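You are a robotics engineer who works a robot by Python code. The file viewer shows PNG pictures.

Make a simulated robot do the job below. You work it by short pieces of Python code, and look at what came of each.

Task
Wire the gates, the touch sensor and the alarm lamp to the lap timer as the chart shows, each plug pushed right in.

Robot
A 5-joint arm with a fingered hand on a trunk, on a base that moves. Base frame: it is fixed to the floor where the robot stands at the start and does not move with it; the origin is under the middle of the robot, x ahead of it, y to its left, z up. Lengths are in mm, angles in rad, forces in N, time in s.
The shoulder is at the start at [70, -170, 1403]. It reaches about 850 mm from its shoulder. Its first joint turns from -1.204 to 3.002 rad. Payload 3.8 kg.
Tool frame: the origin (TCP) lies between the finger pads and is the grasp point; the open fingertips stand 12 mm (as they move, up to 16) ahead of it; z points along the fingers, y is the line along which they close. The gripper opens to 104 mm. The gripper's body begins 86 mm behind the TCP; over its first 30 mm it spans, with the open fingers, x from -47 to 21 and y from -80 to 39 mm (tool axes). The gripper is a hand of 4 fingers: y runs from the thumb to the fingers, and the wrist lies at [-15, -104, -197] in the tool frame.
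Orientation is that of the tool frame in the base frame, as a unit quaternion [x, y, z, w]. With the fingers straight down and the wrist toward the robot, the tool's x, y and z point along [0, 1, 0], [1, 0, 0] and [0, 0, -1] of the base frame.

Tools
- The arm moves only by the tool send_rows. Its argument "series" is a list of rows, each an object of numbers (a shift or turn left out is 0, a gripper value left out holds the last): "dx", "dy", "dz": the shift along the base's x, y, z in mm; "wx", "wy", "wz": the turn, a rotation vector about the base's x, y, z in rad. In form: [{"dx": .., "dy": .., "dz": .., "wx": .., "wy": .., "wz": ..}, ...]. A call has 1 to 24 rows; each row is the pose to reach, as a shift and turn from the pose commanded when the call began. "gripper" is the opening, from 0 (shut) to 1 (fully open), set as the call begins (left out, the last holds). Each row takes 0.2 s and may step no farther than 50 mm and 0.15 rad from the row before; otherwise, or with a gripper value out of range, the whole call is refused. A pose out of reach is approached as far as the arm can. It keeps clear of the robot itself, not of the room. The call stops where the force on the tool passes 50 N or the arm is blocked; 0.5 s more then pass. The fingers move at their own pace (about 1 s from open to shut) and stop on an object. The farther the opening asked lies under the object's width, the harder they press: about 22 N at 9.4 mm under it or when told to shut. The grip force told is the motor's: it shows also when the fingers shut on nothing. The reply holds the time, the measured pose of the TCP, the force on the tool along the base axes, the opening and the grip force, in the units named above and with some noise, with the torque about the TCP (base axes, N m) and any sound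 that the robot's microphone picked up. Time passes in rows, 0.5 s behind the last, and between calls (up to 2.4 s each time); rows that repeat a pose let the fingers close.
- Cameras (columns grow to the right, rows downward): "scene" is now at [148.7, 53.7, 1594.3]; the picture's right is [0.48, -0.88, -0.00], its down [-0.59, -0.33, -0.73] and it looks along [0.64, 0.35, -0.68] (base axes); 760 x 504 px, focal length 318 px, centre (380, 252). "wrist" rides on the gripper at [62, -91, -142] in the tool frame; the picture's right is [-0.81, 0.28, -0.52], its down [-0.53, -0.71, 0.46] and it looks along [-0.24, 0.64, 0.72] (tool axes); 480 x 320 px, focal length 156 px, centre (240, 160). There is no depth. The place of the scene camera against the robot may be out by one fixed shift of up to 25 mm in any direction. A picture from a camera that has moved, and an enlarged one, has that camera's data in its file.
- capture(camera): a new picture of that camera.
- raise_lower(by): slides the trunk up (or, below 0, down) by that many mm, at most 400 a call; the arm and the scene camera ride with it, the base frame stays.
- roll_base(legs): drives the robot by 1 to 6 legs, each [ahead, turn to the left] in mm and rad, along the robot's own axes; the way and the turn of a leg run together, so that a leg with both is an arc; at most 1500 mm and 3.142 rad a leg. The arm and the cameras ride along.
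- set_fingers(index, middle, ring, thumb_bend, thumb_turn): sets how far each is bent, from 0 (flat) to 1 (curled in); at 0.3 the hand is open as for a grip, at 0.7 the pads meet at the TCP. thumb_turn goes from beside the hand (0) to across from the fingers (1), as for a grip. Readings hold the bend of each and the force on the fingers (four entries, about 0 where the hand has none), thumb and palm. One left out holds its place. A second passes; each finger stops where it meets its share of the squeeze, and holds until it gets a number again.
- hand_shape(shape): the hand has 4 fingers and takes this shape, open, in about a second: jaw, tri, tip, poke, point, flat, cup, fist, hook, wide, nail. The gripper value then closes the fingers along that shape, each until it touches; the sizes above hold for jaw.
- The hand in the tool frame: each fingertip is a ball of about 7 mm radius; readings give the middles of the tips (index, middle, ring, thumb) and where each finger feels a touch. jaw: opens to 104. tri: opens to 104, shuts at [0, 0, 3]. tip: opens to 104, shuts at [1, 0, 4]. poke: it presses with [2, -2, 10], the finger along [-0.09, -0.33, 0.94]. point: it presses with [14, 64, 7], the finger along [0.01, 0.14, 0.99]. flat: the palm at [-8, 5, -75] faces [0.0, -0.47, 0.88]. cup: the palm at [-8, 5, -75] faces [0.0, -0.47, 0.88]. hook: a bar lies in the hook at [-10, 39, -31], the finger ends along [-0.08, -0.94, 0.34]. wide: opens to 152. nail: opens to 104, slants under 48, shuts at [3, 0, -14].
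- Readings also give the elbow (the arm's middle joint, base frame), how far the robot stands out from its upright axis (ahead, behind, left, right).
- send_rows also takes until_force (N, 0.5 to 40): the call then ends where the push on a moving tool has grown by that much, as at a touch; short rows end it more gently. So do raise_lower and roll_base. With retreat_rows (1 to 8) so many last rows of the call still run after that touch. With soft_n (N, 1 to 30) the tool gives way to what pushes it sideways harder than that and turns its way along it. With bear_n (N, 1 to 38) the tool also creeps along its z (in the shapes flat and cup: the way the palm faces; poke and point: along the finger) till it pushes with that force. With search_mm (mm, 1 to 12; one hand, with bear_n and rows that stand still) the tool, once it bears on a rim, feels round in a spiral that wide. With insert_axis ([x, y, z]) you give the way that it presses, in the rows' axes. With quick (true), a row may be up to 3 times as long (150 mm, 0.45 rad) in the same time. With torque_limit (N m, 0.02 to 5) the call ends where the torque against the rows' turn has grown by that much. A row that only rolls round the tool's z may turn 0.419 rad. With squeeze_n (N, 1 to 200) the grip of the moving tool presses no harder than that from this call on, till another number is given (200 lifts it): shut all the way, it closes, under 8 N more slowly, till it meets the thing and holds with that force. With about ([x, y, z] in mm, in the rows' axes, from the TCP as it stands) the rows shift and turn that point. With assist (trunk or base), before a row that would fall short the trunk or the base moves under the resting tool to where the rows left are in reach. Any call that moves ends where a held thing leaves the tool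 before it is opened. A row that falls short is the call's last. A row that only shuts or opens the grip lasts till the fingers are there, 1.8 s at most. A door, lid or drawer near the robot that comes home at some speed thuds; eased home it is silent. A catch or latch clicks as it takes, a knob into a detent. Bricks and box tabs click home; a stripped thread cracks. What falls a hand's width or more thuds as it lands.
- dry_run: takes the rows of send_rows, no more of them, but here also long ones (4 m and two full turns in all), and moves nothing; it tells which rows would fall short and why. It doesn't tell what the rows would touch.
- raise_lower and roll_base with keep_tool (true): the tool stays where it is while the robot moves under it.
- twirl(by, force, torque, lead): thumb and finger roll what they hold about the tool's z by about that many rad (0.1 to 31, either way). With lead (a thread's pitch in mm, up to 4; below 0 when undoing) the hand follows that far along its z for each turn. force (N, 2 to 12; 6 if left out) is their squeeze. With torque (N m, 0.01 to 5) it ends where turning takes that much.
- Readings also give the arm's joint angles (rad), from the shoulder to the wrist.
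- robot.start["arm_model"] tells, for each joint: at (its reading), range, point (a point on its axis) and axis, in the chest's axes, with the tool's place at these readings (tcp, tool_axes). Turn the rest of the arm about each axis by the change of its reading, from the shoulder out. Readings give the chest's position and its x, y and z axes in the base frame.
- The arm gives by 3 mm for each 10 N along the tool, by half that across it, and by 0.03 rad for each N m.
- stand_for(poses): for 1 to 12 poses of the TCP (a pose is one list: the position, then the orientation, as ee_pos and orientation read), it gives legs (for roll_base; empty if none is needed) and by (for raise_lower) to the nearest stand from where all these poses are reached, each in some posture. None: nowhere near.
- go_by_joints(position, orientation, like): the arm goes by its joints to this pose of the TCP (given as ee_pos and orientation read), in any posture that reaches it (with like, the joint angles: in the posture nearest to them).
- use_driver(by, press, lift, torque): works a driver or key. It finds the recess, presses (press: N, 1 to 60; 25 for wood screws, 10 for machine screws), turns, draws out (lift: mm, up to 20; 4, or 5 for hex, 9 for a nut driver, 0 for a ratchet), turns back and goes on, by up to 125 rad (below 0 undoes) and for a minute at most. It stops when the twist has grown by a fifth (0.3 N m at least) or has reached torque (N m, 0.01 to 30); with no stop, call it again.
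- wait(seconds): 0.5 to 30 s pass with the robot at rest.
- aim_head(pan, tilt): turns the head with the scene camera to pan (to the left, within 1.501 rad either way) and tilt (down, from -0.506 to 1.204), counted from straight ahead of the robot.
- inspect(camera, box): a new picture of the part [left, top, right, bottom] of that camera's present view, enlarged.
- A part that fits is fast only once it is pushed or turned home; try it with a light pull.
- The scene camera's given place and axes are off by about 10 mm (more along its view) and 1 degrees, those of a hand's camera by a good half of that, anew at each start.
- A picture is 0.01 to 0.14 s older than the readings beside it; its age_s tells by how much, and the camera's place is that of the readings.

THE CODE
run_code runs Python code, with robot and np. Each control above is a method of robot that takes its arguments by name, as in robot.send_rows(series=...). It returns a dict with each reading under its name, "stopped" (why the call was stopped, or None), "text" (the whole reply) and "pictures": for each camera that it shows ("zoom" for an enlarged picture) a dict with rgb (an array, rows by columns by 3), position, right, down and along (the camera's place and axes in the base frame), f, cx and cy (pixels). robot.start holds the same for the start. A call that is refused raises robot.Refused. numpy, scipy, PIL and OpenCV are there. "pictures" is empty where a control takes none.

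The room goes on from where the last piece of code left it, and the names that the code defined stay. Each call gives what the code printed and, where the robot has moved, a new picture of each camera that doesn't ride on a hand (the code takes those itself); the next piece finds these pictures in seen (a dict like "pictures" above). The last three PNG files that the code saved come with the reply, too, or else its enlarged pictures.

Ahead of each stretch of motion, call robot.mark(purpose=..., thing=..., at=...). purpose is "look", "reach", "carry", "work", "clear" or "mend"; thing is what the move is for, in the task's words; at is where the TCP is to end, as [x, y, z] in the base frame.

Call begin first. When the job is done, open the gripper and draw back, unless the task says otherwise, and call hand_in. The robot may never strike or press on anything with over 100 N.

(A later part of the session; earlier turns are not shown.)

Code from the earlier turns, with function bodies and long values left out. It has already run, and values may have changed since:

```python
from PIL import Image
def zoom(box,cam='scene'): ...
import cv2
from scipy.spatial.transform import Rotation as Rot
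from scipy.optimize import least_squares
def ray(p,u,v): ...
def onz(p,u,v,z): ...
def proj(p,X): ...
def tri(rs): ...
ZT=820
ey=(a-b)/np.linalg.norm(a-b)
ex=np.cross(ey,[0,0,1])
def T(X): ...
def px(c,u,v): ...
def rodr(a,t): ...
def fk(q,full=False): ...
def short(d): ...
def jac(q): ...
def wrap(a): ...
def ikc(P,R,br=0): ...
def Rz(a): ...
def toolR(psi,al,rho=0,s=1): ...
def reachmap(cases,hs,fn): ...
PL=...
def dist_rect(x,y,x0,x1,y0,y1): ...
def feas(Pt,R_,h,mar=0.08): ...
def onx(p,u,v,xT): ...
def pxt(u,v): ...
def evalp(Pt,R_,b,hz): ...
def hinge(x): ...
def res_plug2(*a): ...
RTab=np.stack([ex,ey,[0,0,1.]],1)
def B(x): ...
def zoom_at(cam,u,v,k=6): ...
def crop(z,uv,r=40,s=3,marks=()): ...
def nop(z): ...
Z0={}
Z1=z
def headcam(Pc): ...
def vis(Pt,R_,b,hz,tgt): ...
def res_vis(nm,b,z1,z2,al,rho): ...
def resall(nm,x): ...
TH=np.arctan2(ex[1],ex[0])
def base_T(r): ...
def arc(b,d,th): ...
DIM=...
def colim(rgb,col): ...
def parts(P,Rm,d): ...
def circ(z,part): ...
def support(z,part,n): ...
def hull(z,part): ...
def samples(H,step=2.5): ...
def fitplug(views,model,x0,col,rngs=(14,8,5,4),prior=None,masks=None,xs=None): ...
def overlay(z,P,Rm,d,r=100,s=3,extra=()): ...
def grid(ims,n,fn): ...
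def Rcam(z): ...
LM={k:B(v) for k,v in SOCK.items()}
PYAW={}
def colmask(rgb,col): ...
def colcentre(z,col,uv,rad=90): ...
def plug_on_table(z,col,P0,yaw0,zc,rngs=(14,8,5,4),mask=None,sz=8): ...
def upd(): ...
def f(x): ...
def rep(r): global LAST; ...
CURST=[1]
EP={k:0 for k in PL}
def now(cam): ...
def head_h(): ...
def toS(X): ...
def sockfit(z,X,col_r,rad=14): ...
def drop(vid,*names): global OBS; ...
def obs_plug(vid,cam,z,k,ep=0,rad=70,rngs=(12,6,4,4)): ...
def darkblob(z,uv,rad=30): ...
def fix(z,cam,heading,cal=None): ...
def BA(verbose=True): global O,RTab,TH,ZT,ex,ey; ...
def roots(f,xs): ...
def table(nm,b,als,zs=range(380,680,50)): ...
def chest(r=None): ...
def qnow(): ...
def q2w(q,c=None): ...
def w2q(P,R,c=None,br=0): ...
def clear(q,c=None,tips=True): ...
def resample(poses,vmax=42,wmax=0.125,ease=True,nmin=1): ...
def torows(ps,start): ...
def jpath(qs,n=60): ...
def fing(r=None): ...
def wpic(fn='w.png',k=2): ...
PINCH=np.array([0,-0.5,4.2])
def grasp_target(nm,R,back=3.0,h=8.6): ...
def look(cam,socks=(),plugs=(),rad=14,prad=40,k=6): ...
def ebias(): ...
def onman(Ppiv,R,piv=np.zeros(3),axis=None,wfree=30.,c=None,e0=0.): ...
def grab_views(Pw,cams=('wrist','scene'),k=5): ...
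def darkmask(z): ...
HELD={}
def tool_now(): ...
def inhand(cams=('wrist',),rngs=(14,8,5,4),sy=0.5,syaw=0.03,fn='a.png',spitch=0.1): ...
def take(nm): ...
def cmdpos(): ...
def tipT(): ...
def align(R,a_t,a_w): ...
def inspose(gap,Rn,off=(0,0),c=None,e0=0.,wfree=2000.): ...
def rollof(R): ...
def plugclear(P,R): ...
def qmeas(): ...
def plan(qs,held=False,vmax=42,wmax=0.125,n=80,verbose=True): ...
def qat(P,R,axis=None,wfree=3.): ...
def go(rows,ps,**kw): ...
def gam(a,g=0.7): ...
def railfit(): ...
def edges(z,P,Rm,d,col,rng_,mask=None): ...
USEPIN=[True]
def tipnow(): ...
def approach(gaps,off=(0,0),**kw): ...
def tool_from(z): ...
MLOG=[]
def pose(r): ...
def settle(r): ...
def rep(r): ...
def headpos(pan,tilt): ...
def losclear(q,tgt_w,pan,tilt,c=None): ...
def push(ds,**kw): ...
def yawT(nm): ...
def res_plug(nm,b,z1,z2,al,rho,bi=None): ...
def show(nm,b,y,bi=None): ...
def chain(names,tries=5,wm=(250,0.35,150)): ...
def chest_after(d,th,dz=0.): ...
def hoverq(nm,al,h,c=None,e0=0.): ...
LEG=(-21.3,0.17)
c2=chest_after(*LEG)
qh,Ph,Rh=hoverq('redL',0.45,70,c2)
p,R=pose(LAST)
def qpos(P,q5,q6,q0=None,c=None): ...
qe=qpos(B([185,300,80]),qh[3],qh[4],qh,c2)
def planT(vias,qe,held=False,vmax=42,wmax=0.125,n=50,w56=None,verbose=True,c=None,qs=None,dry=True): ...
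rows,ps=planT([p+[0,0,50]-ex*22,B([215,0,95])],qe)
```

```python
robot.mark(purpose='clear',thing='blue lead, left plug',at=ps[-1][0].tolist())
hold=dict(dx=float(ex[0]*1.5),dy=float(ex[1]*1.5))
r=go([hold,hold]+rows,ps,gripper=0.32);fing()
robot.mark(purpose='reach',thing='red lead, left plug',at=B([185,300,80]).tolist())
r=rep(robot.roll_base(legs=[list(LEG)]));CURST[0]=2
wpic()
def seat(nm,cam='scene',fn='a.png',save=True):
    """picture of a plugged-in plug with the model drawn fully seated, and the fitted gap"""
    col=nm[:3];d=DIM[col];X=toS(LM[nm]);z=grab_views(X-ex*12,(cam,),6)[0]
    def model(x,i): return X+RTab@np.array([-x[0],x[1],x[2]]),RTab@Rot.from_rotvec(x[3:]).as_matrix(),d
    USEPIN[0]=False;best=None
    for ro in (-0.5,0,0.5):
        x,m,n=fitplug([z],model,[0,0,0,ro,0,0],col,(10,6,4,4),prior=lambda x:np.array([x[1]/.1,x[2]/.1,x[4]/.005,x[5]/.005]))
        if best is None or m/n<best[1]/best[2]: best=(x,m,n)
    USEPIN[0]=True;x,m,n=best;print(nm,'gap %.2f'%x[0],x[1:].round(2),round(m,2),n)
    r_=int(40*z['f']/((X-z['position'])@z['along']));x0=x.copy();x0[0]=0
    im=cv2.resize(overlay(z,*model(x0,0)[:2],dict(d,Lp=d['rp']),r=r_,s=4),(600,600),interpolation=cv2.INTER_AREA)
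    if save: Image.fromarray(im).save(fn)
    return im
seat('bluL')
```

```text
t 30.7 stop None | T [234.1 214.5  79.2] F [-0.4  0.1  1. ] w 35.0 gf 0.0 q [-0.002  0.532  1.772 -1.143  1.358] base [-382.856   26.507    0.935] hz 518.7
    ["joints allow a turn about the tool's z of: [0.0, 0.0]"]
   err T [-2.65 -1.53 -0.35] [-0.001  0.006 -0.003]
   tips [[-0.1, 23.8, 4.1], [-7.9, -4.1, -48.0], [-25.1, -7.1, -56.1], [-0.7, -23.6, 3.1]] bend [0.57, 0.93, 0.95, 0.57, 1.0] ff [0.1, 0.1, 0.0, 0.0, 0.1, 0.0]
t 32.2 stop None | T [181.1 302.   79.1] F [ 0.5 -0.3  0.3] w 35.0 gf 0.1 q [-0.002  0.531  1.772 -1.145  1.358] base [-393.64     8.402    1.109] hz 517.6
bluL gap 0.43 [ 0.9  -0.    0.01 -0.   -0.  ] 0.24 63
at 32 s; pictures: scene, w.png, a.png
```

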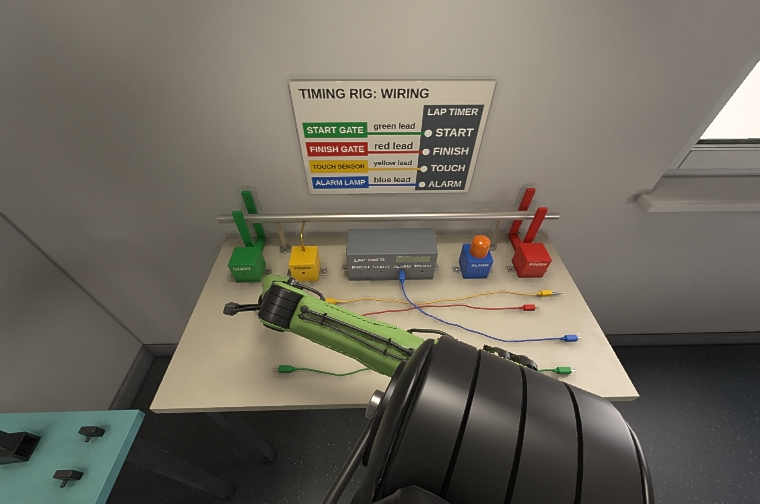

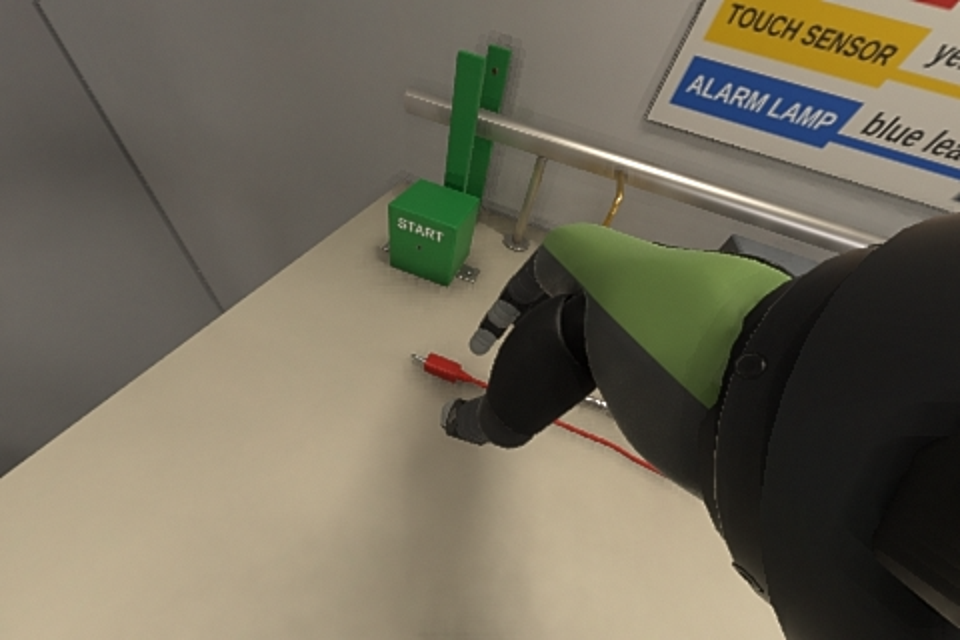

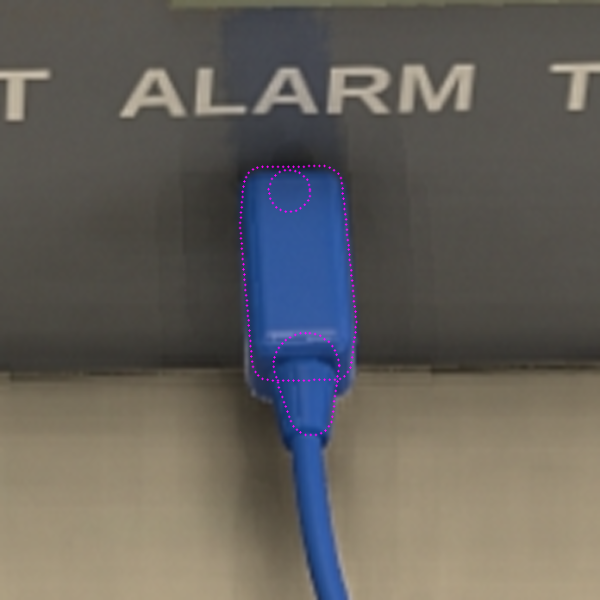

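```python
ims=look('scene',['grnL','yelL','redL','grnR','yelR','bluR','redR'],['grnL'])+look('wrist',['grnL'],['redL'])
grid(ims,5,'b.png');BA()
def seat(nm,cam='scene',fn='a.png',save=True,sp=0.05):
    col=nm[:3];d=DIM[col];X=toS(LM[nm]);z=grab_views(X-ex*12,(cam,),6)[0]
    def model(x,i): Rm=RTab@Rot.from_rotvec([0,x[4],x[5]]).as_matrix()@Rot.from_rotvec([x[3],0,0]).as_matrix();return X+RTab@np.array([-x[0],x[1],x[2]]),Rm,d
    USEPIN[0]=False;best=None
    for ro in (-0.5,0,0.5):
      for g0 in (0,3):
        x,m,n=fitplug([z],model,[g0,0,0,ro,0,0],col,(12,8,4,4),prior=lambda x:np.array([x[1]/.15,x[2]/.05,x[4]/sp,x[5]/sp]))
        if best is None or m/n**2<best[1]/best[2]**2: best=(x,m,n)
    USEPIN[0]=True;x,m,n=best;print(nm,'gap %.2f'%x[0],'y,z',x[1:3].round(2),'roll,pitch,yaw',x[3:].round(3),round(m,2),n)
    r_=int(40*z['f']/((X-z['position'])@z['along']))
    im=cv2.resize(overlay(z,*model(x,0)[:2],dict(d,Lp=d['rp']),r=r_,s=4),(600,600),interpolation=cv2.INTER_AREA)
    if save: Image.fromarray(im).save(fn)
    return im
seat('bluL');print(np.array(MLOG).mean(0),np.array(MLOG).std(0))
```

```text
s11 grnL off px [-1.5 -0.1] [10.0, 5.0, 38.0, 86.0] 
s11 yelL off px [-1.6 -0.1] [17.0, 10.0, 41.0, 159.0] 
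s11 redL off px [-1.6 -0.1] [9.0, 5.0, 42.0, 87.0] 
s11 grnR off px [-1.5 -0.1] [9.0, 5.0, 45.0, 88.0] 
s11 yelR off px [-1.7 -0. ] [16.0, 10.0, 47.0, 89.0] 
s11 bluR off px [-1.7 -0. ] [14.0, 9.0, 49.0, 116.0] 
s11 redR off px [-1.8 -0. ] [9.0, 5.0, 49.0, 139.0] 
s11 PgrnL0 [ 67.5 250.9   6.5] yaw 1.54 0.18 125
w12 grnL off px [-1.8 -3. ] [12.0, 11.0, 38.0, 91.0] 
w12 PredL0 [223.8 330.4   6.6] yaw 1.56 0.16 173
scene [-4.1 -3.6  3.3  0.6 -0.4 -0.  12.8  5.  -0.4] [ -2.5  -3.  -14. ]
wrist [5.92 2.34 0.82] [-3.1  4.5 -2.8] sd [0.49 0.39 0.52] [1.2 1.4 0.9]
cost 23.3 ZT 799.76 +- 0.47 TH 0.4080 O [504.03 240.35 799.76] rms 0.13 known [1.7 1.4 1.1 0.3 0.6 1.  2.1]
worst [('w9', 'PbluL0', 0.4), ('w7', 'PgrnL0', 0.4), ('w3', 'PgrnL0', 0.3), ('w3', 'PbluL0', 0.2)] stands {0: [0.1, -0.9, -0.2], 1: [-0.1, 0.3, 0.3], 2: [-0.1, 0.5, -0.1]}
{'redL': [83.9, 39.7], 'yelL': [239.9, 39.7], 'bluL': [-28.0, 39.6], 'grnL': [399.9, 39.6], 'yelR': [-84.0, 39.6], 'redR': [-400.1, 39.6], 'bluR': [-240.0, 39.6], 'grnR': [28.0, 39.6]}
bluL gap -0.49 y,z [-0.28  0.  ] roll,pitch,yaw [ 0.062 -0.194 -0.01 ] 0.3 71
[  62.744  -90.057 -141.479    0.001    0.       0.003] [0.883 0.811 0.842 0.002 0.002 0.001]
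at 32 s; pictures: b.png, a.png
```

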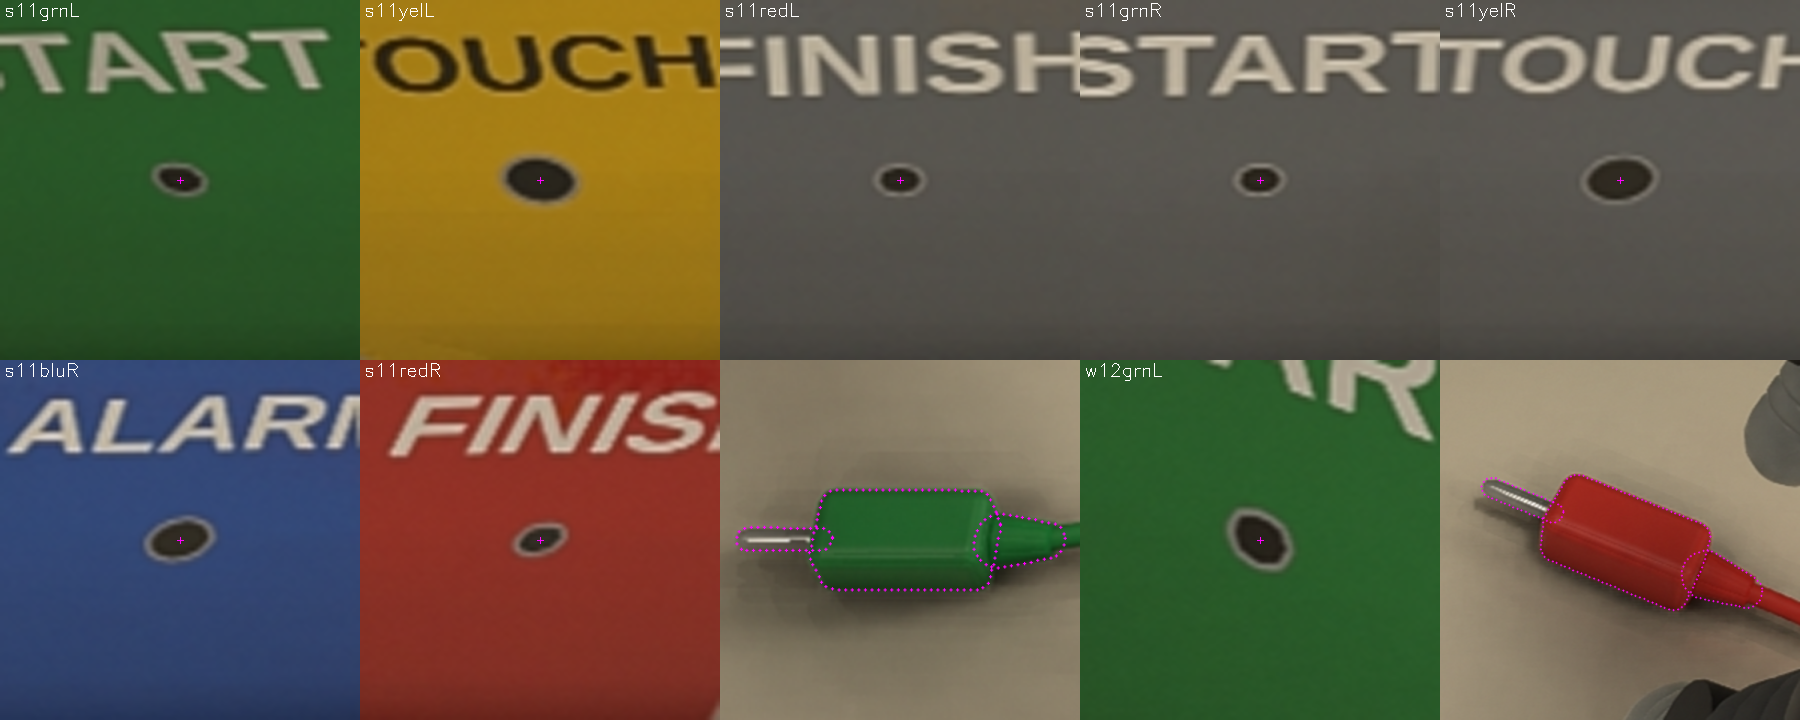

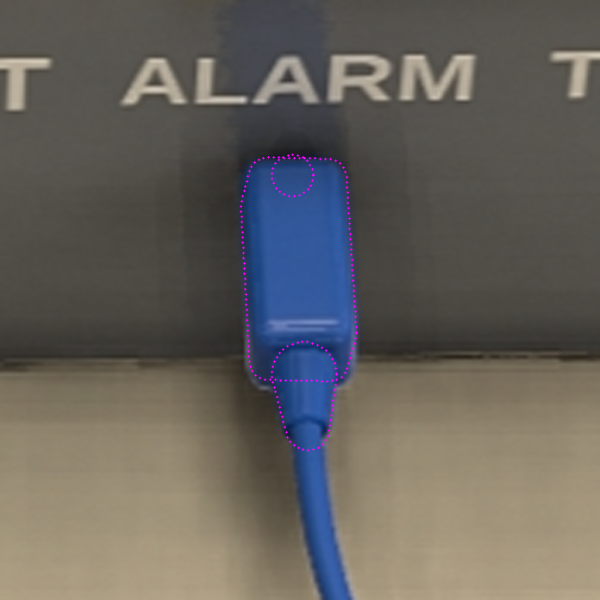

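```python
X=toS(LM['bluL']);z=grab_views(X-ex*15,('scene',),6)[0];c=proj(z,X-ex*18)
a=gam(crop(z,c,65,7),0.8);b_=a.copy()
for pt in [(0,0,0),(0,6.5,6.5),(0,-6.5,6.5),(-28.2,6.5,6.5),(-28.2,-6.5,6.5),(-28.2,6.5,-6.5),(-28.2,-6.5,-6.5),(-38.2,0,0)]:
    u=(proj(z,X+RTab@np.array(pt))-c+65)*7;cv2.drawMarker(b_,(int(u[0]),int(u[1])),(255,0,255),cv2.MARKER_CROSS,13,1)
grid([a,b_],2,'a.png');print(T(z['position']),z['f']/((X-z['position'])@z['along'])*7)
```

```text
[-244.97    52.171  703.495] 15.296385980833389
at 32 s; pictures: a.png
```

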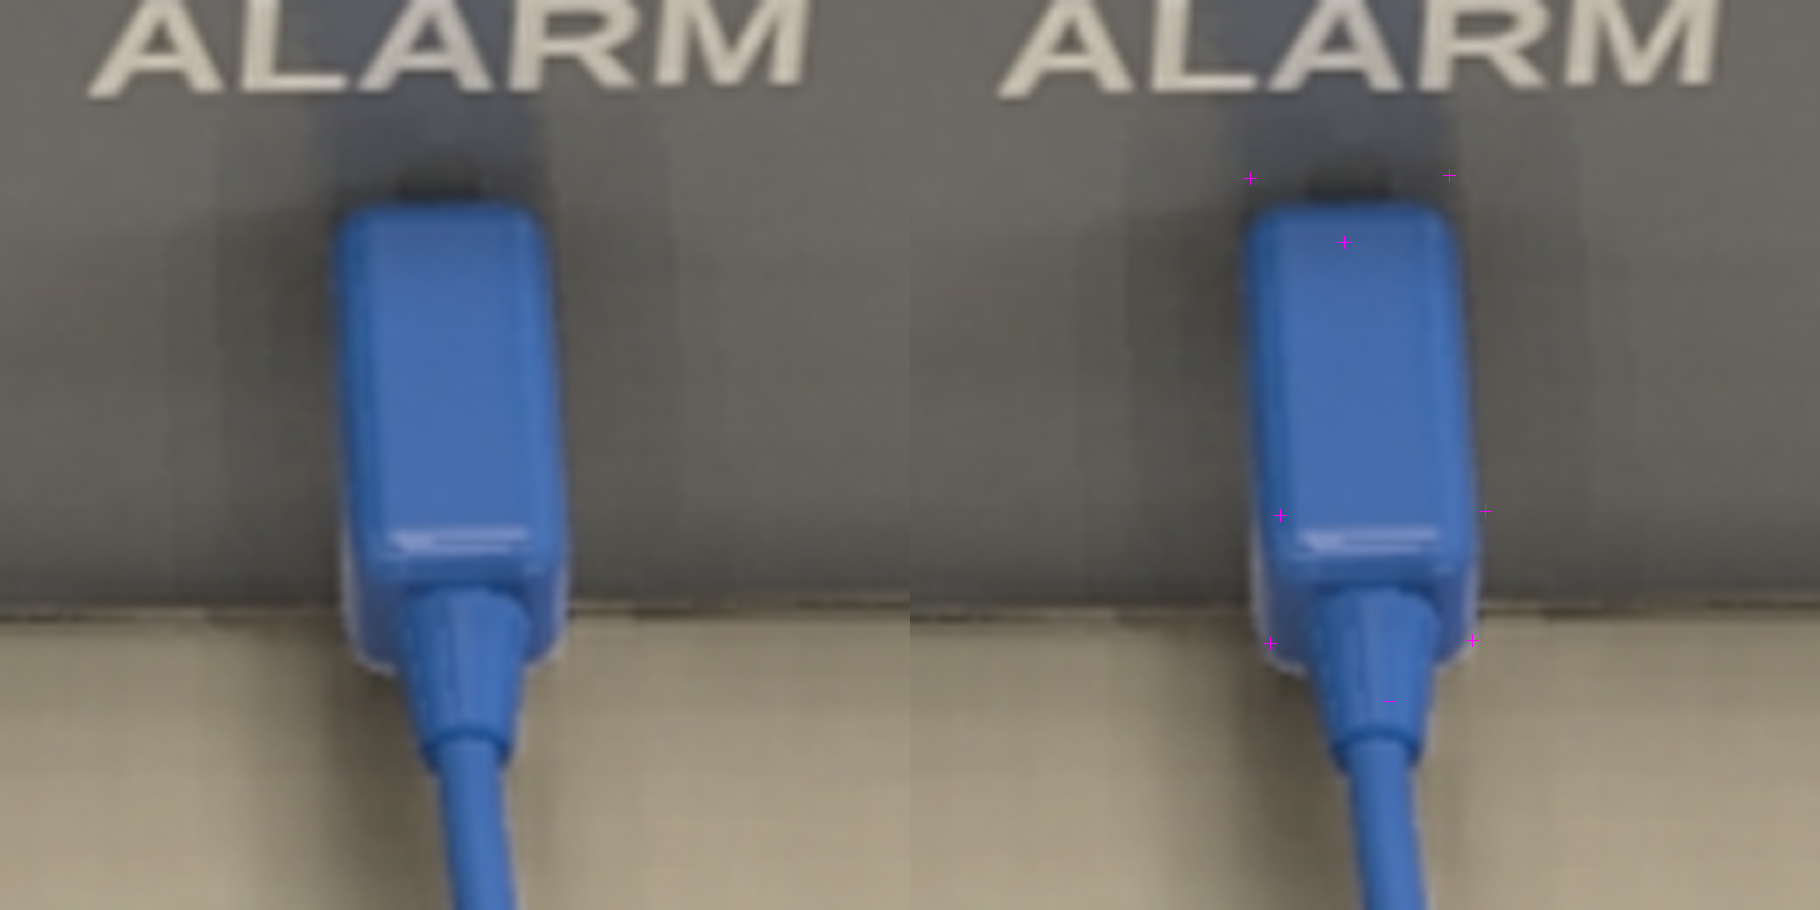

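```python
PYAW['PredL0']=TH+1.562
def reach_down(nm,al,h=9,hv=45):
    qh,Ph,Rh=hoverq(nm,al,h);rows,ps=planT([Ph+[0,0,hv]],qh,vmax=35,verbose=False)
    print([clear(w2q(*a)[0])[0] for a in ps]);robot.mark(purpose='reach',thing=THING[nm],at=(Ph-[0,0,h]).tolist());r=go(rows,ps);fing();return r
THING={k:{'red':'red','grn':'green','blu':'blue','yel':'yellow'}[k[:3]]+' lead, '+{'L':'left','R':'right'}[k[3]]+' plug' for k in PL}
def pinch_err(nm):
    p,R=pose(LAST);k=f'P{nm}{EP[nm]}';Rp=Rz(PYAW[k]);v=Rp.T@(p+R@PINCH-toS(LM[k]));print('   pinch in plug frame',v.round(2),'pinch line',(Rp.T@R[:,1]).round(3))
def closeup(fn='a.png',k=4,uv=(232,188)):
    z=zoom_at('wrist',*uv,k);Image.fromarray(gam(z['rgb'],0.8)).resize((960,640),Image.BICUBIC).save(fn)
r=reach_down('redL',0.45)
ims=look('wrist',['grnL'],['redL']);grid(ims,2,'b.png');BA(False);pinch_err('redL');closeup()
```

```text
hover turn [-0.008 -0.009 -0.006]
end mismatch 0.0 path err 0.0
4 rows: every row is in reach
[61.4, 46.1, 22.0, 8.7]
t 34.0 stop None | T [223.8 324.8  23.1] F [ 0.7 -0.1  0.1] w 35.0 gf 0.0 q [ 0.138  0.471  1.403 -0.913  1.361] base [-393.972    7.81     1.11 ] hz 517.6
    ["joints allow a turn about the tool's z of: [0.0, 0.0]"]
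   err T [ 0.44 -0.32  1.6 ] [ 0.004 -0.005  0.002]
   tips [[-0.1, 23.8, 4.1], [-7.9, -4.1, -48.0], [-25.1, -7.1, -56.1], [-0.7, -23.6, 3.1]] bend [0.57, 0.93, 0.95, 0.57, 1.0] ff [0.0, 0.1, 0.0, 0.1, 0.0, 0.0]
w13 grnL off px [-0.5 -1.7] [17.0, 16.0, 37.0, 84.0] 
w13 PredL0 [223.1 330.2   6.6] yaw 1.563 0.21 177
   pinch in plug frame [-3.41 -0.41 12.69] pinch line [-0.004 -1.     0.014]
at 34 s; pictures: scene, b.png, a.png
```

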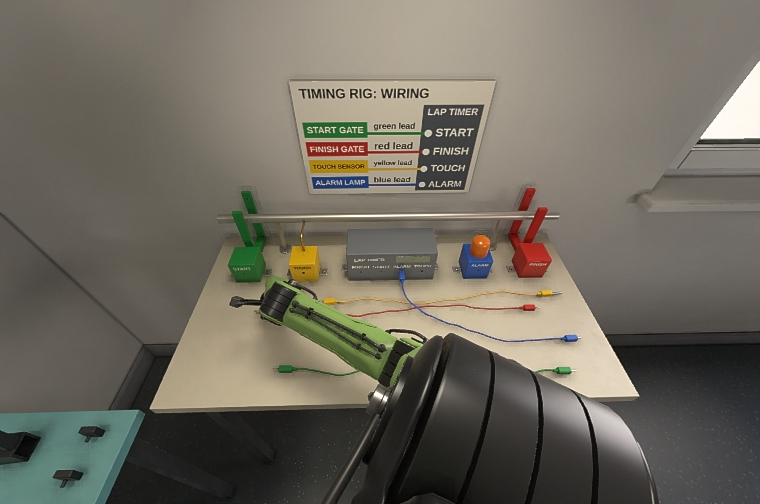

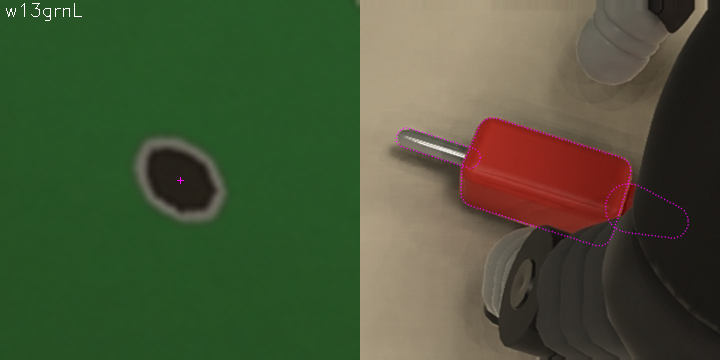

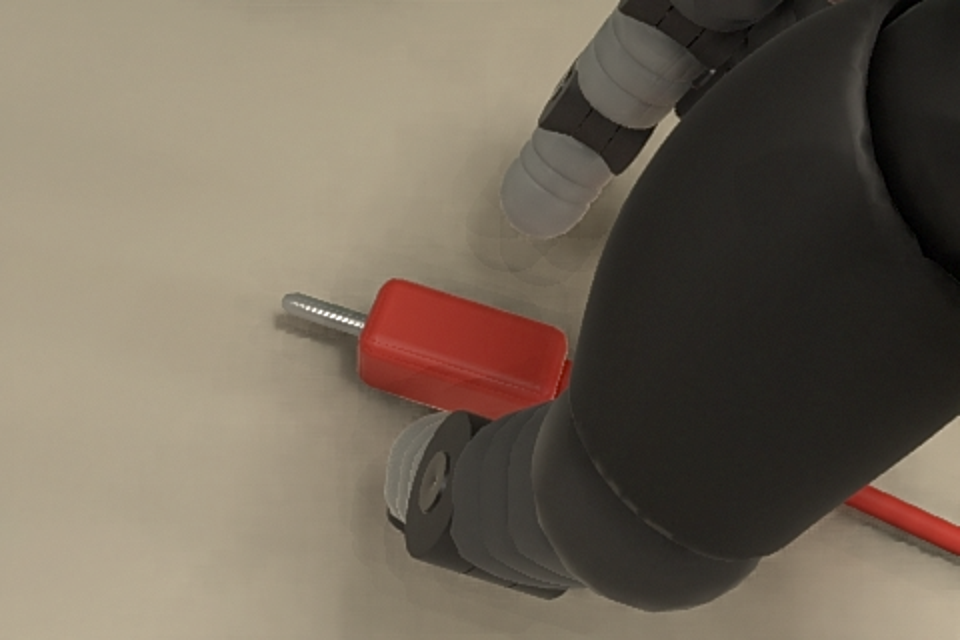

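```python
def down_and_grip(nm,al,back=3.0,h=7.6,grip=True):
    p,R=pose(LAST);Rg=RTab@toolR(yawT(nm),al,0,PL[nm][2]);Pt=grasp_target(nm,Rg,back,h)+Rg@PINCH;d=(p+R@PINCH)[2]-Pt[2];e0=ebias()
    ps=[onman(Pt+[0,0,u],Rg,PINCH,Rg[:,1],3.,None,e0)[:2] for u in ([d*0.55] if d>6 else [])+[2.5,1.2,0]]
    r=go(torows(ps,(p,R)),ps,until_force=2.5);fing();pinch_err(nm)
def grip(nm):
    take(nm);r=rep(robot.send_rows(series=[{'dz':0.0}],gripper=0.0));fing();pinch_err(nm);take(nm)
    inhand(('wrist',),syaw=0.03,spitch=0.03)
down_and_grip('redL',0.45)
grip('redL')
```

```text
t 35.5 stop stopped in row 4: the force on the tool changed by as much as was asked; the commanded pose now lies on the row's line, as far along as the tool got | T [222.3 325.7  12.9] F [ 0.6 -0.1  1.7] w 34.7 gf 0.1 q [ 0.152  0.459  1.361 -0.895  1.347] base [-394.228    7.612    1.11 ] hz 517.6
    ['touch: [-, -, -, [-5.2, -25.0, 11.4]]', "joints allow a turn about the tool's z of: [0.0, 0.0]", "stopped in row 4: the force on the tool changed by as much as was asked; the commanded pose now lies on the row's line, as far along as the tool got"]
   err T [-1.05  0.56  1.55] [-0.008  0.004  0.001]
   tips [[-0.1, 23.8, 4.1], [-7.9, -4.1, -48.0], [-25.1, -7.1, -56.1], [-0.7, -23.6, 3.1]] bend [0.57, 0.93, 0.95, 0.57, 1.0] ff [0.0, 0.1, 0.1, 0.0, 2.4, 0.1]
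   pinch in plug frame [-2.48  1.07  2.54] pinch line [-0.002 -1.     0.   ]
t 37.0 stop None | T [222.7 324.2  12.3] F [-0.3 -0.9  1. ] w 11.6 gf 10.3 q [ 0.152  0.459  1.361 -0.894  1.347] base [-394.017    7.848    1.11 ] hz 517.6
    ['mean force: [-0.29, -0.37, 1.96]', 'touch: [[0.1, 8.1, 4.0], -, -, [0.6, -5.6, 3.3]]', "joints allow a turn about the tool's z of: [0.0, 0.0]"]
   tips [[1.5, 11.8, 3.7], [-8.4, -3.2, -49.8], [-24.6, -7.2, -57.7], [1.2, -11.6, 1.4]] bend [0.66, 0.95, 0.97, 0.66, 1.0] ff [15.8, 0.0, 0.1, 0.1, 15.9, 0.0]
   pinch in plug frame [-4.04  0.6   1.88] pinch line [-0.003 -1.     0.001]
inhand dx [-1.42  0.61  2.17] [0.151 0.022 0.009] fit 0.22 126 | pinch in plug [-16.2  -0.3   1.8] tip T [222.21 356.64   8.13] axis T [-0.001  1.    -0.021]
at 37 s; pictures: scene, a.png
```

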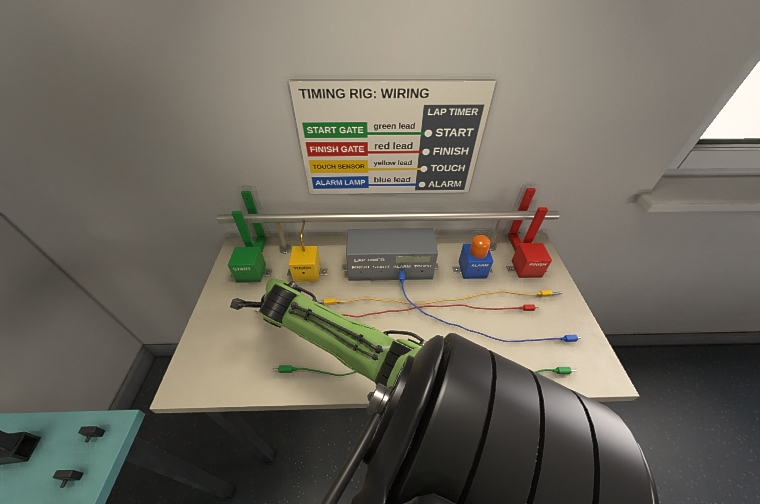

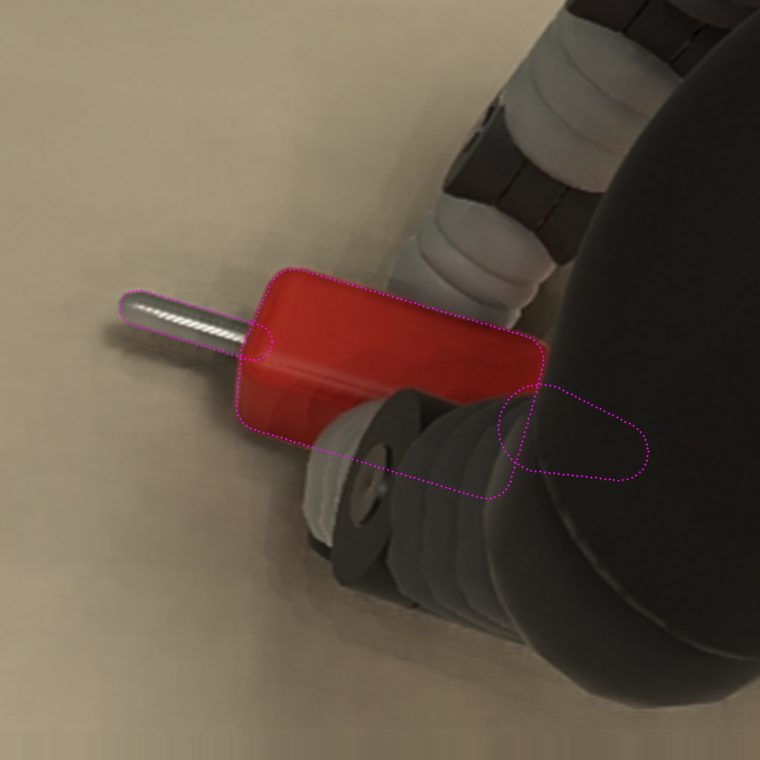

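```python
USEPIN[0]=False
def dimfit(zs,k):
    col=k[:3];d0=DIM[col];c=LM[f'P{k}0']
    def model(x,i): Rm=Rz(x[2]);return np.array([x[0]+x[6+2*i],x[1]+x[7+2*i],ZT+x[4]/2])+Rm[:,0]*x[3]/2,Rm,dict(d0,L=x[3],W=x[4],r=x[5])
    x,m,n=fitplug(zs,model,[c[0],c[1],PYAW[f'P{k}0'],29,13.3,2.5]+[0,0]*len(zs),col,(6,4,4),prior=lambda x:np.r_[(x[5]-2.5),x[6:]/1.0]);print(k,x[3:6].round(2),round(m,2),n)
for k in ['yelR','redR']: dimfit([fix(Z0[k],'scene',0),fix(Z1,'scene',0),fix(Z0['w'],'wrist',0)],k)
for k in ['bluR','grnR']: dimfit([fix(Z0[k],'scene',0),fix(Z1,'scene',0)],k)
for k in ['yelR','redR']: dimfit([fix(Z0['w'],'wrist',0)],k)
for k in ['grnL']: dimfit(grab_views(LM[f'P{k}0'],('scene',)),k)
USEPIN[0]=True
for k in ['yelR','redR','bluR','grnR']:
    col=k[:3];d0=DIM[col];c=LM[f'P{k}0'];zs=[fix(Z1,'scene',0),fix(Z0[k],'scene',0)]
    def model(x,i): Rm=Rz(x[2]);return np.array([x[0]+x[4+2*i],x[1]+x[5+2*i],ZT+6.6])+Rm[:,0]*14.4,Rm,dict(d0,L=28.8,W=13.3,Lp=x[3])
    x,m,n=fitplug(zs,model,[c[0],c[1],PYAW[f'P{k}0'],d0['Lp']+.3,0,0,0,0],col,(6,4,4),prior=lambda x:np.r_[x[4:],(x[3]-d0['Lp'])/3]);print(k,'Lp',x[3].round(2))
```

```text
yelR [29.63 13.63  3.1 ] 0.19 239
redR [29.19 13.25  2.62] 0.17 274
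bluR [29.48 13.64  3.09] 0.22 167
grnR [29.32 13.44  2.88] 0.15 183
yelR [29.24 13.41  2.73] 0.06 79
redR [29.06 13.2   2.55] 0.09 92
grnL [29.1  13.43  2.72] 0.16 100
yelR Lp 30.93
redR Lp 14.42
bluR Lp 10.23
grnR Lp 14.58
at 37 s; pictures: 276_zoom.png
```

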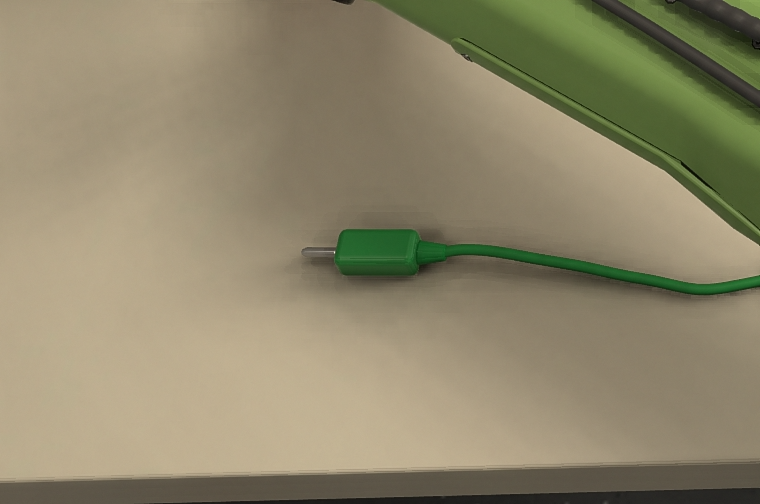

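```python
for c,lp in dict(red=14.2,grn=14.2,blu=9.9,yel=30.6).items(): DIM[c].update(L=29.1,W=13.25,r=2.6,Lp=lp,Lr=12.2)
take('redL');inhand(('wrist',),syaw=0.03,spitch=0.03);H0=dict(HELD)
im=seat('bluL',fn='b.png',sp=0.1)
p,R=pose(LAST);Rn=RTab@toolR(0,0.45,0)
for g in (60,20,0,-14): P,R2=inspose(g,Rn);print(g,T(P).round(1),round(rollof(R2),3),w2q(P,R2)[0],clear(w2q(P,R2)[0]))
Ps,Rs=inspose(22,Rn)
rows,ps=planT([p+[0,0,70]-ex*20,B([110,150,60]),B([180,84,50])],w2q(Ps,Rs)[0],True,vmax=38,wmax=0.115)
# where would the scene camera see the plug on the way?
print([(i,int(losclear(w2q(*a)[0],a[0]+a[1]@tipT(),-1.148,0.8)[0].min())) for i,a in enumerate(ps)])
```

```text
inhand dx [-1.77  0.21  1.31] [0.068 0.019 0.007] fit 0.15 129 | pinch in plug [-16.4  -0.    2.6] tip T [222.68 356.95   7.34] axis T [ 0.001  1.    -0.019]
bluL gap 0.39 y,z [-0.22  0.  ] roll,pitch,yaw [ 0.025 -0.086 -0.017] 0.27 69
60 [228.3  84.1  44. ] -0.063 [ 0.011  0.64   1.553 -1.917  2.734] (32.1, 5, 11)
20 [268.3  84.1  44. ] -0.057 [ 0.099  0.666  1.394 -1.832  2.672] (32.2, 5, 11)
0 [288.3  84.1  44. ] -0.061 [ 0.146  0.678  1.309 -1.782  2.642] (21.1, 9, 0)
-14 [302.3  84.1  44. ] -0.066 [ 0.181  0.685  1.247 -1.743  2.621] (7.1, 9, 0)
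   [223. 324.  13.] (-0.2, 9, 11) 1.3 [ 0.15  0.46  1.36 -0.89  1.35] z [ 0.01  0.42 -0.91] y [ 1.   -0.01  0.  ]
   [211. 314.  36.] (22.4, 9, 11) 24.8 [ 0.07  0.5   1.52 -0.92  1.39] z [ 0.03  0.45 -0.89] y [1.   0.01 0.04]
   [196. 290.  50.] (36.7, 9, 11) 38.8 [-0.04  0.55  1.67 -1.    1.49] z [ 0.04  0.46 -0.89] y [ 1.   -0.02  0.03]
   [181. 256.  57.] (44.6, 9, 11) 46.2 [-0.14  0.6   1.8  -1.1   1.65] z [ 0.05  0.45 -0.89] y [ 0.99 -0.11 -0.01]
   [171. 218.  60.] (47.7, 9, 11) 48.8 [-0.22  0.66  1.89 -1.24  1.83] z [ 0.07  0.44 -0.9 ] y [ 0.96 -0.26 -0.05]
   [168. 180.  59.] (46.5, 5, 11) 47.8 [-0.28  0.69  1.95 -1.38  2.03] z [ 0.12  0.41 -0.9 ] y [ 0.89 -0.44 -0.09]
   [173. 146.  56.] (43.6, 5, 11) 45.0 [-0.29  0.71  1.95 -1.52  2.23] z [ 0.2   0.38 -0.91] y [ 0.76 -0.64 -0.1 ]
   [187. 118.  53.] (40.3, 5, 11) 41.7 [-0.26  0.7   1.9  -1.65  2.41] z [ 0.29  0.31 -0.9 ] y [ 0.58 -0.81 -0.09]
   [209.  98.  49.] (37.0, 5, 11) 38.6 [-0.18  0.69  1.78 -1.75  2.56] z [ 0.38  0.23 -0.9 ] y [ 0.36 -0.93 -0.08]
   [239.  87.  46.] (34.1, 5, 11) 35.3 [-0.04  0.68  1.6  -1.82  2.65] z [ 0.44  0.12 -0.89] y [ 0.14 -0.99 -0.07]
   [266.  84.  44.] (32.2, 5, 11) 21.7 [ 0.09  0.67  1.4  -1.84  2.68] z [ 0.44  0.05 -0.9 ] y [-0.01 -1.   -0.06]
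end mismatch 0.0 path err 0.0
18 rows: every row is in reach
[(0, 3), (1, -2), (2, -1), (3, 4), (4, 2), (5, -7), (6, -16), (7, -24), (8, -30), (9, -31), (10, -30), (11, -28), (12, -24), (13, -16), (14, -14), (15, -15), (16, -14), (17, -13)]
at 37 s; pictures: scene, a.png, b.png
```

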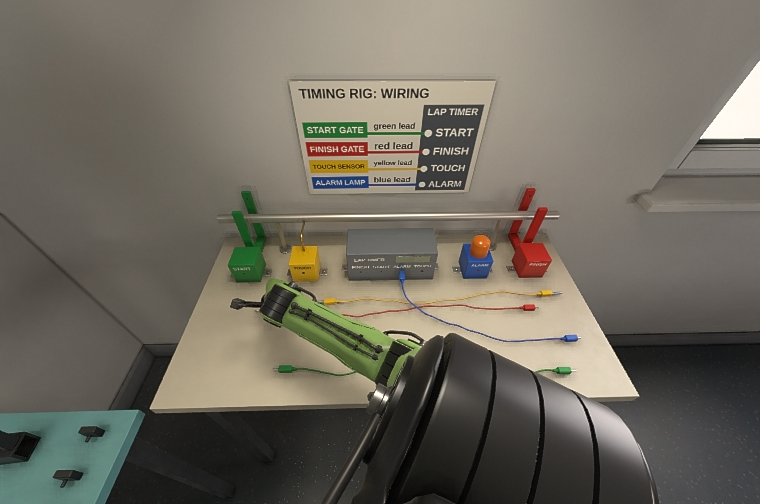

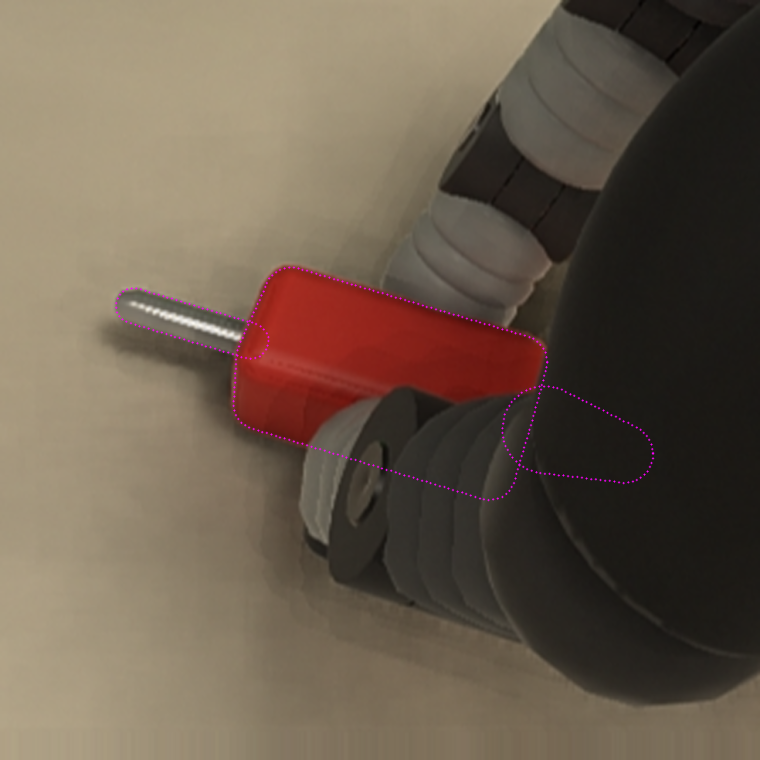

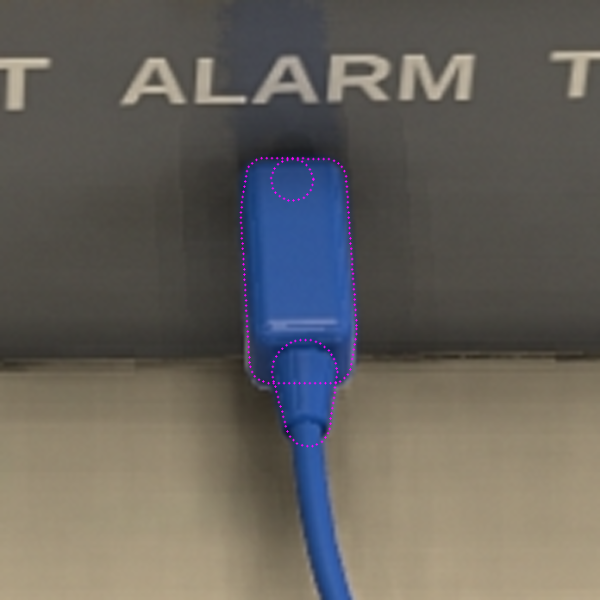

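```python
robot.mark(purpose='carry',thing='red lead, left plug to the timer FINISH socket',at=Ps.tolist())
r=go(rows,ps);fing()
ims=look('wrist',['redL','grnR'],rad=10);grid(ims,2,'b.png')
inhand(('wrist',),syaw=0.03,spitch=0.06);tipnow();wpic()
```

```text
t 41.1 stop None | T [266.   83.2  44.5] F [-0.5 -0.2  0.3] w 13.3 gf 10.0 q [ 0.091  0.663  1.41  -1.841  2.688] base [-393.885    7.9      1.11 ] hz 517.6
    ['touch: [[0.6, 8.3, 3.1], -, -, [1.0, -6.2, 1.4]]', "joints allow a turn about the tool's z of: [0.0, 0.0]"]
   err T [-0.36 -0.88  0.35] [ 0.003 -0.005 -0.007]
   tips [[1.5, 11.8, 3.7], [-8.8, -2.3, -59.3], [-24.8, -3.8, -66.5], [1.2, -11.6, 1.4]] bend [0.66, 1.0, 1.0, 0.66, 1.0] ff [8.2, 0.0, 0.0, 0.0, 8.2, 0.0]
w14 redL off px [6.2 0.1] [10.0, 21.0, 75.0, 101.0] 
w14 grnR off px [4.7 0.4] [7.0, 18.0, 85.0, 108.0] 
inhand dx [ 0.37 -1.25 -1.03] [-0.01  -0.067 -0.016] fit 0.22 132 | pinch in plug [-16.5   1.2   3.7] tip T [299.23  81.47  41.14] axis T [ 0.997 -0.031  0.069]
   tip rel socket [-21.98  -2.96   1.43] axis [-0.031  0.069]
at 41 s; pictures: scene, b.png, a.png, w.png
```

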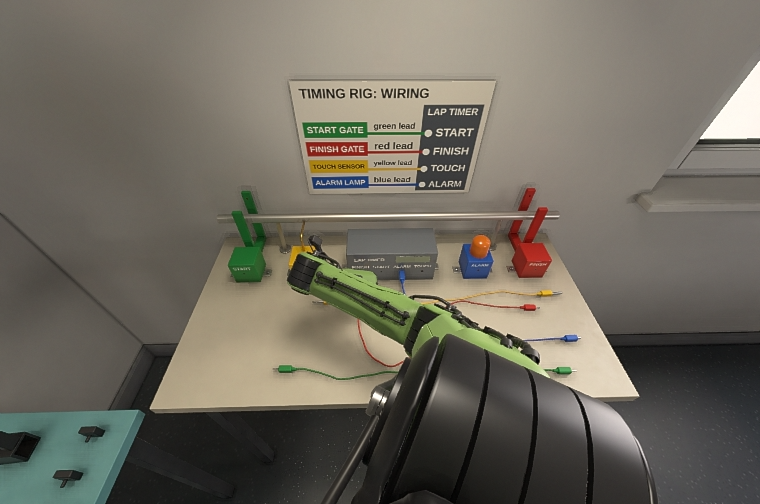

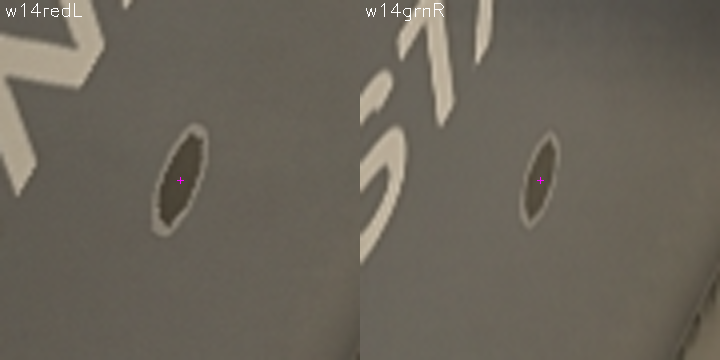

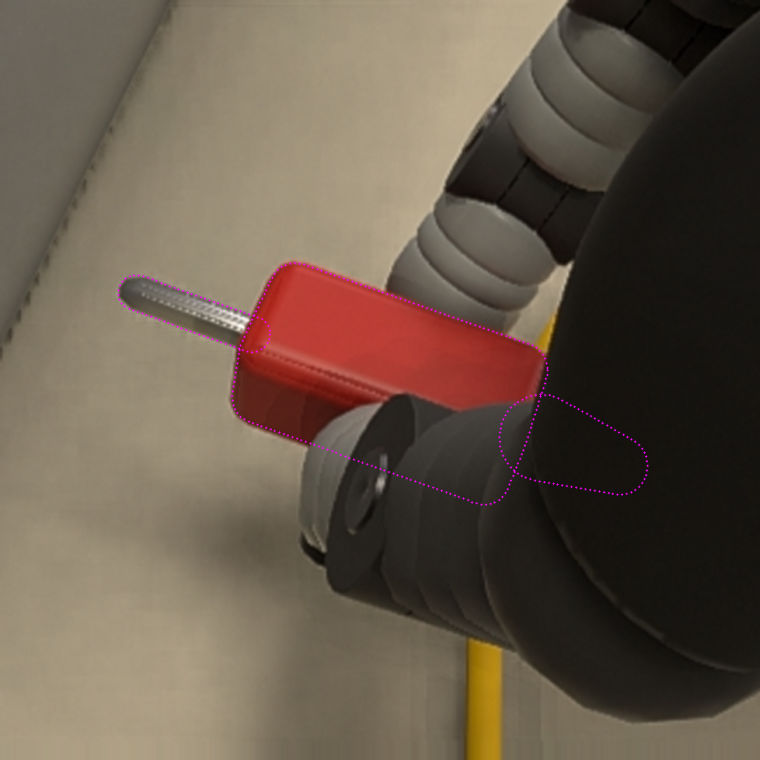

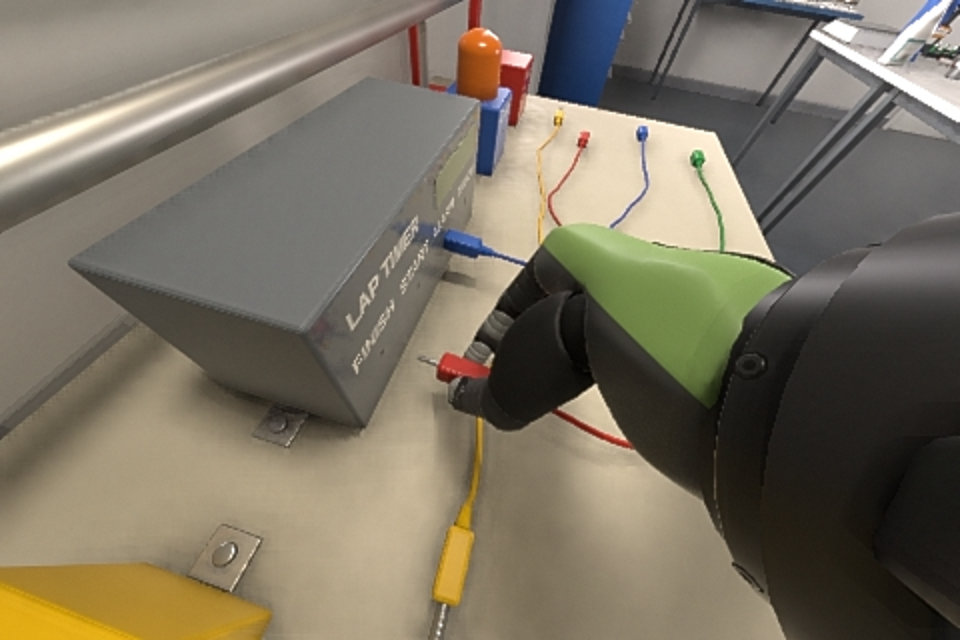

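```python
BA()
im=seat('bluL','wrist',fn='b.png',sp=0.1)
HELD.update(P=H0['P'].copy(),R=H0['R'].copy());inhand(('wrist',),sy=0.15,syaw=0.03,spitch=0.06);tipnow()
```

```text
scene [-4.1 -2.3  4.4  0.8 -0.2  0.  12.6  5.   1.3] [ -2.4  -2.7 -13.6]
wrist [5.69 2.55 0.53] [-2.9  4.8 -2.2] sd [0.4  0.36 0.46] [1.2 1.3 0.8]
cost 25.5 ZT 799.97 +- 0.46 TH 0.4074 O [503.48 240.32 799.97] rms 0.14 known [1.6 1.4 1.2 0.2 0.4 1.2 2.4]
worst [('w9', 'PbluL0', 0.4), ('w7', 'PgrnL0', 0.4), ('w3', 'PgrnL0', 0.4), ('w5', 'yelL', 0.3)] stands {0: [0.5, -0.9, -0.1], 1: [-0.1, 0.3, 0.3], 2: [-0.4, 0.6, -0.2]}
{'redL': [83.9, 39.8], 'yelL': [239.8, 39.8], 'bluL': [-27.9, 39.8], 'grnL': [399.7, 39.8], 'yelR': [-84.0, 39.8], 'redR': [-399.9, 39.8], 'bluR': [-239.9, 39.8], 'grnR': [28.0, 39.8]}
bluL gap 0.61 y,z [ 0.06 -0.01] roll,pitch,yaw [-4.735 -0.12   0.04 ] 0.18 141
inhand dx [ 0.25 -0.23  0.11] [-0.07  -0.081 -0.007] fit 0.29 136 | pinch in plug [-16.4   0.    2.6] tip T [299.63  82.65  42.69] axis T [ 0.996 -0.02   0.085]
   tip rel socket [-21.28  -1.89   2.87] axis [-0.02   0.085]
at 41 s; pictures: b.png, a.png
```

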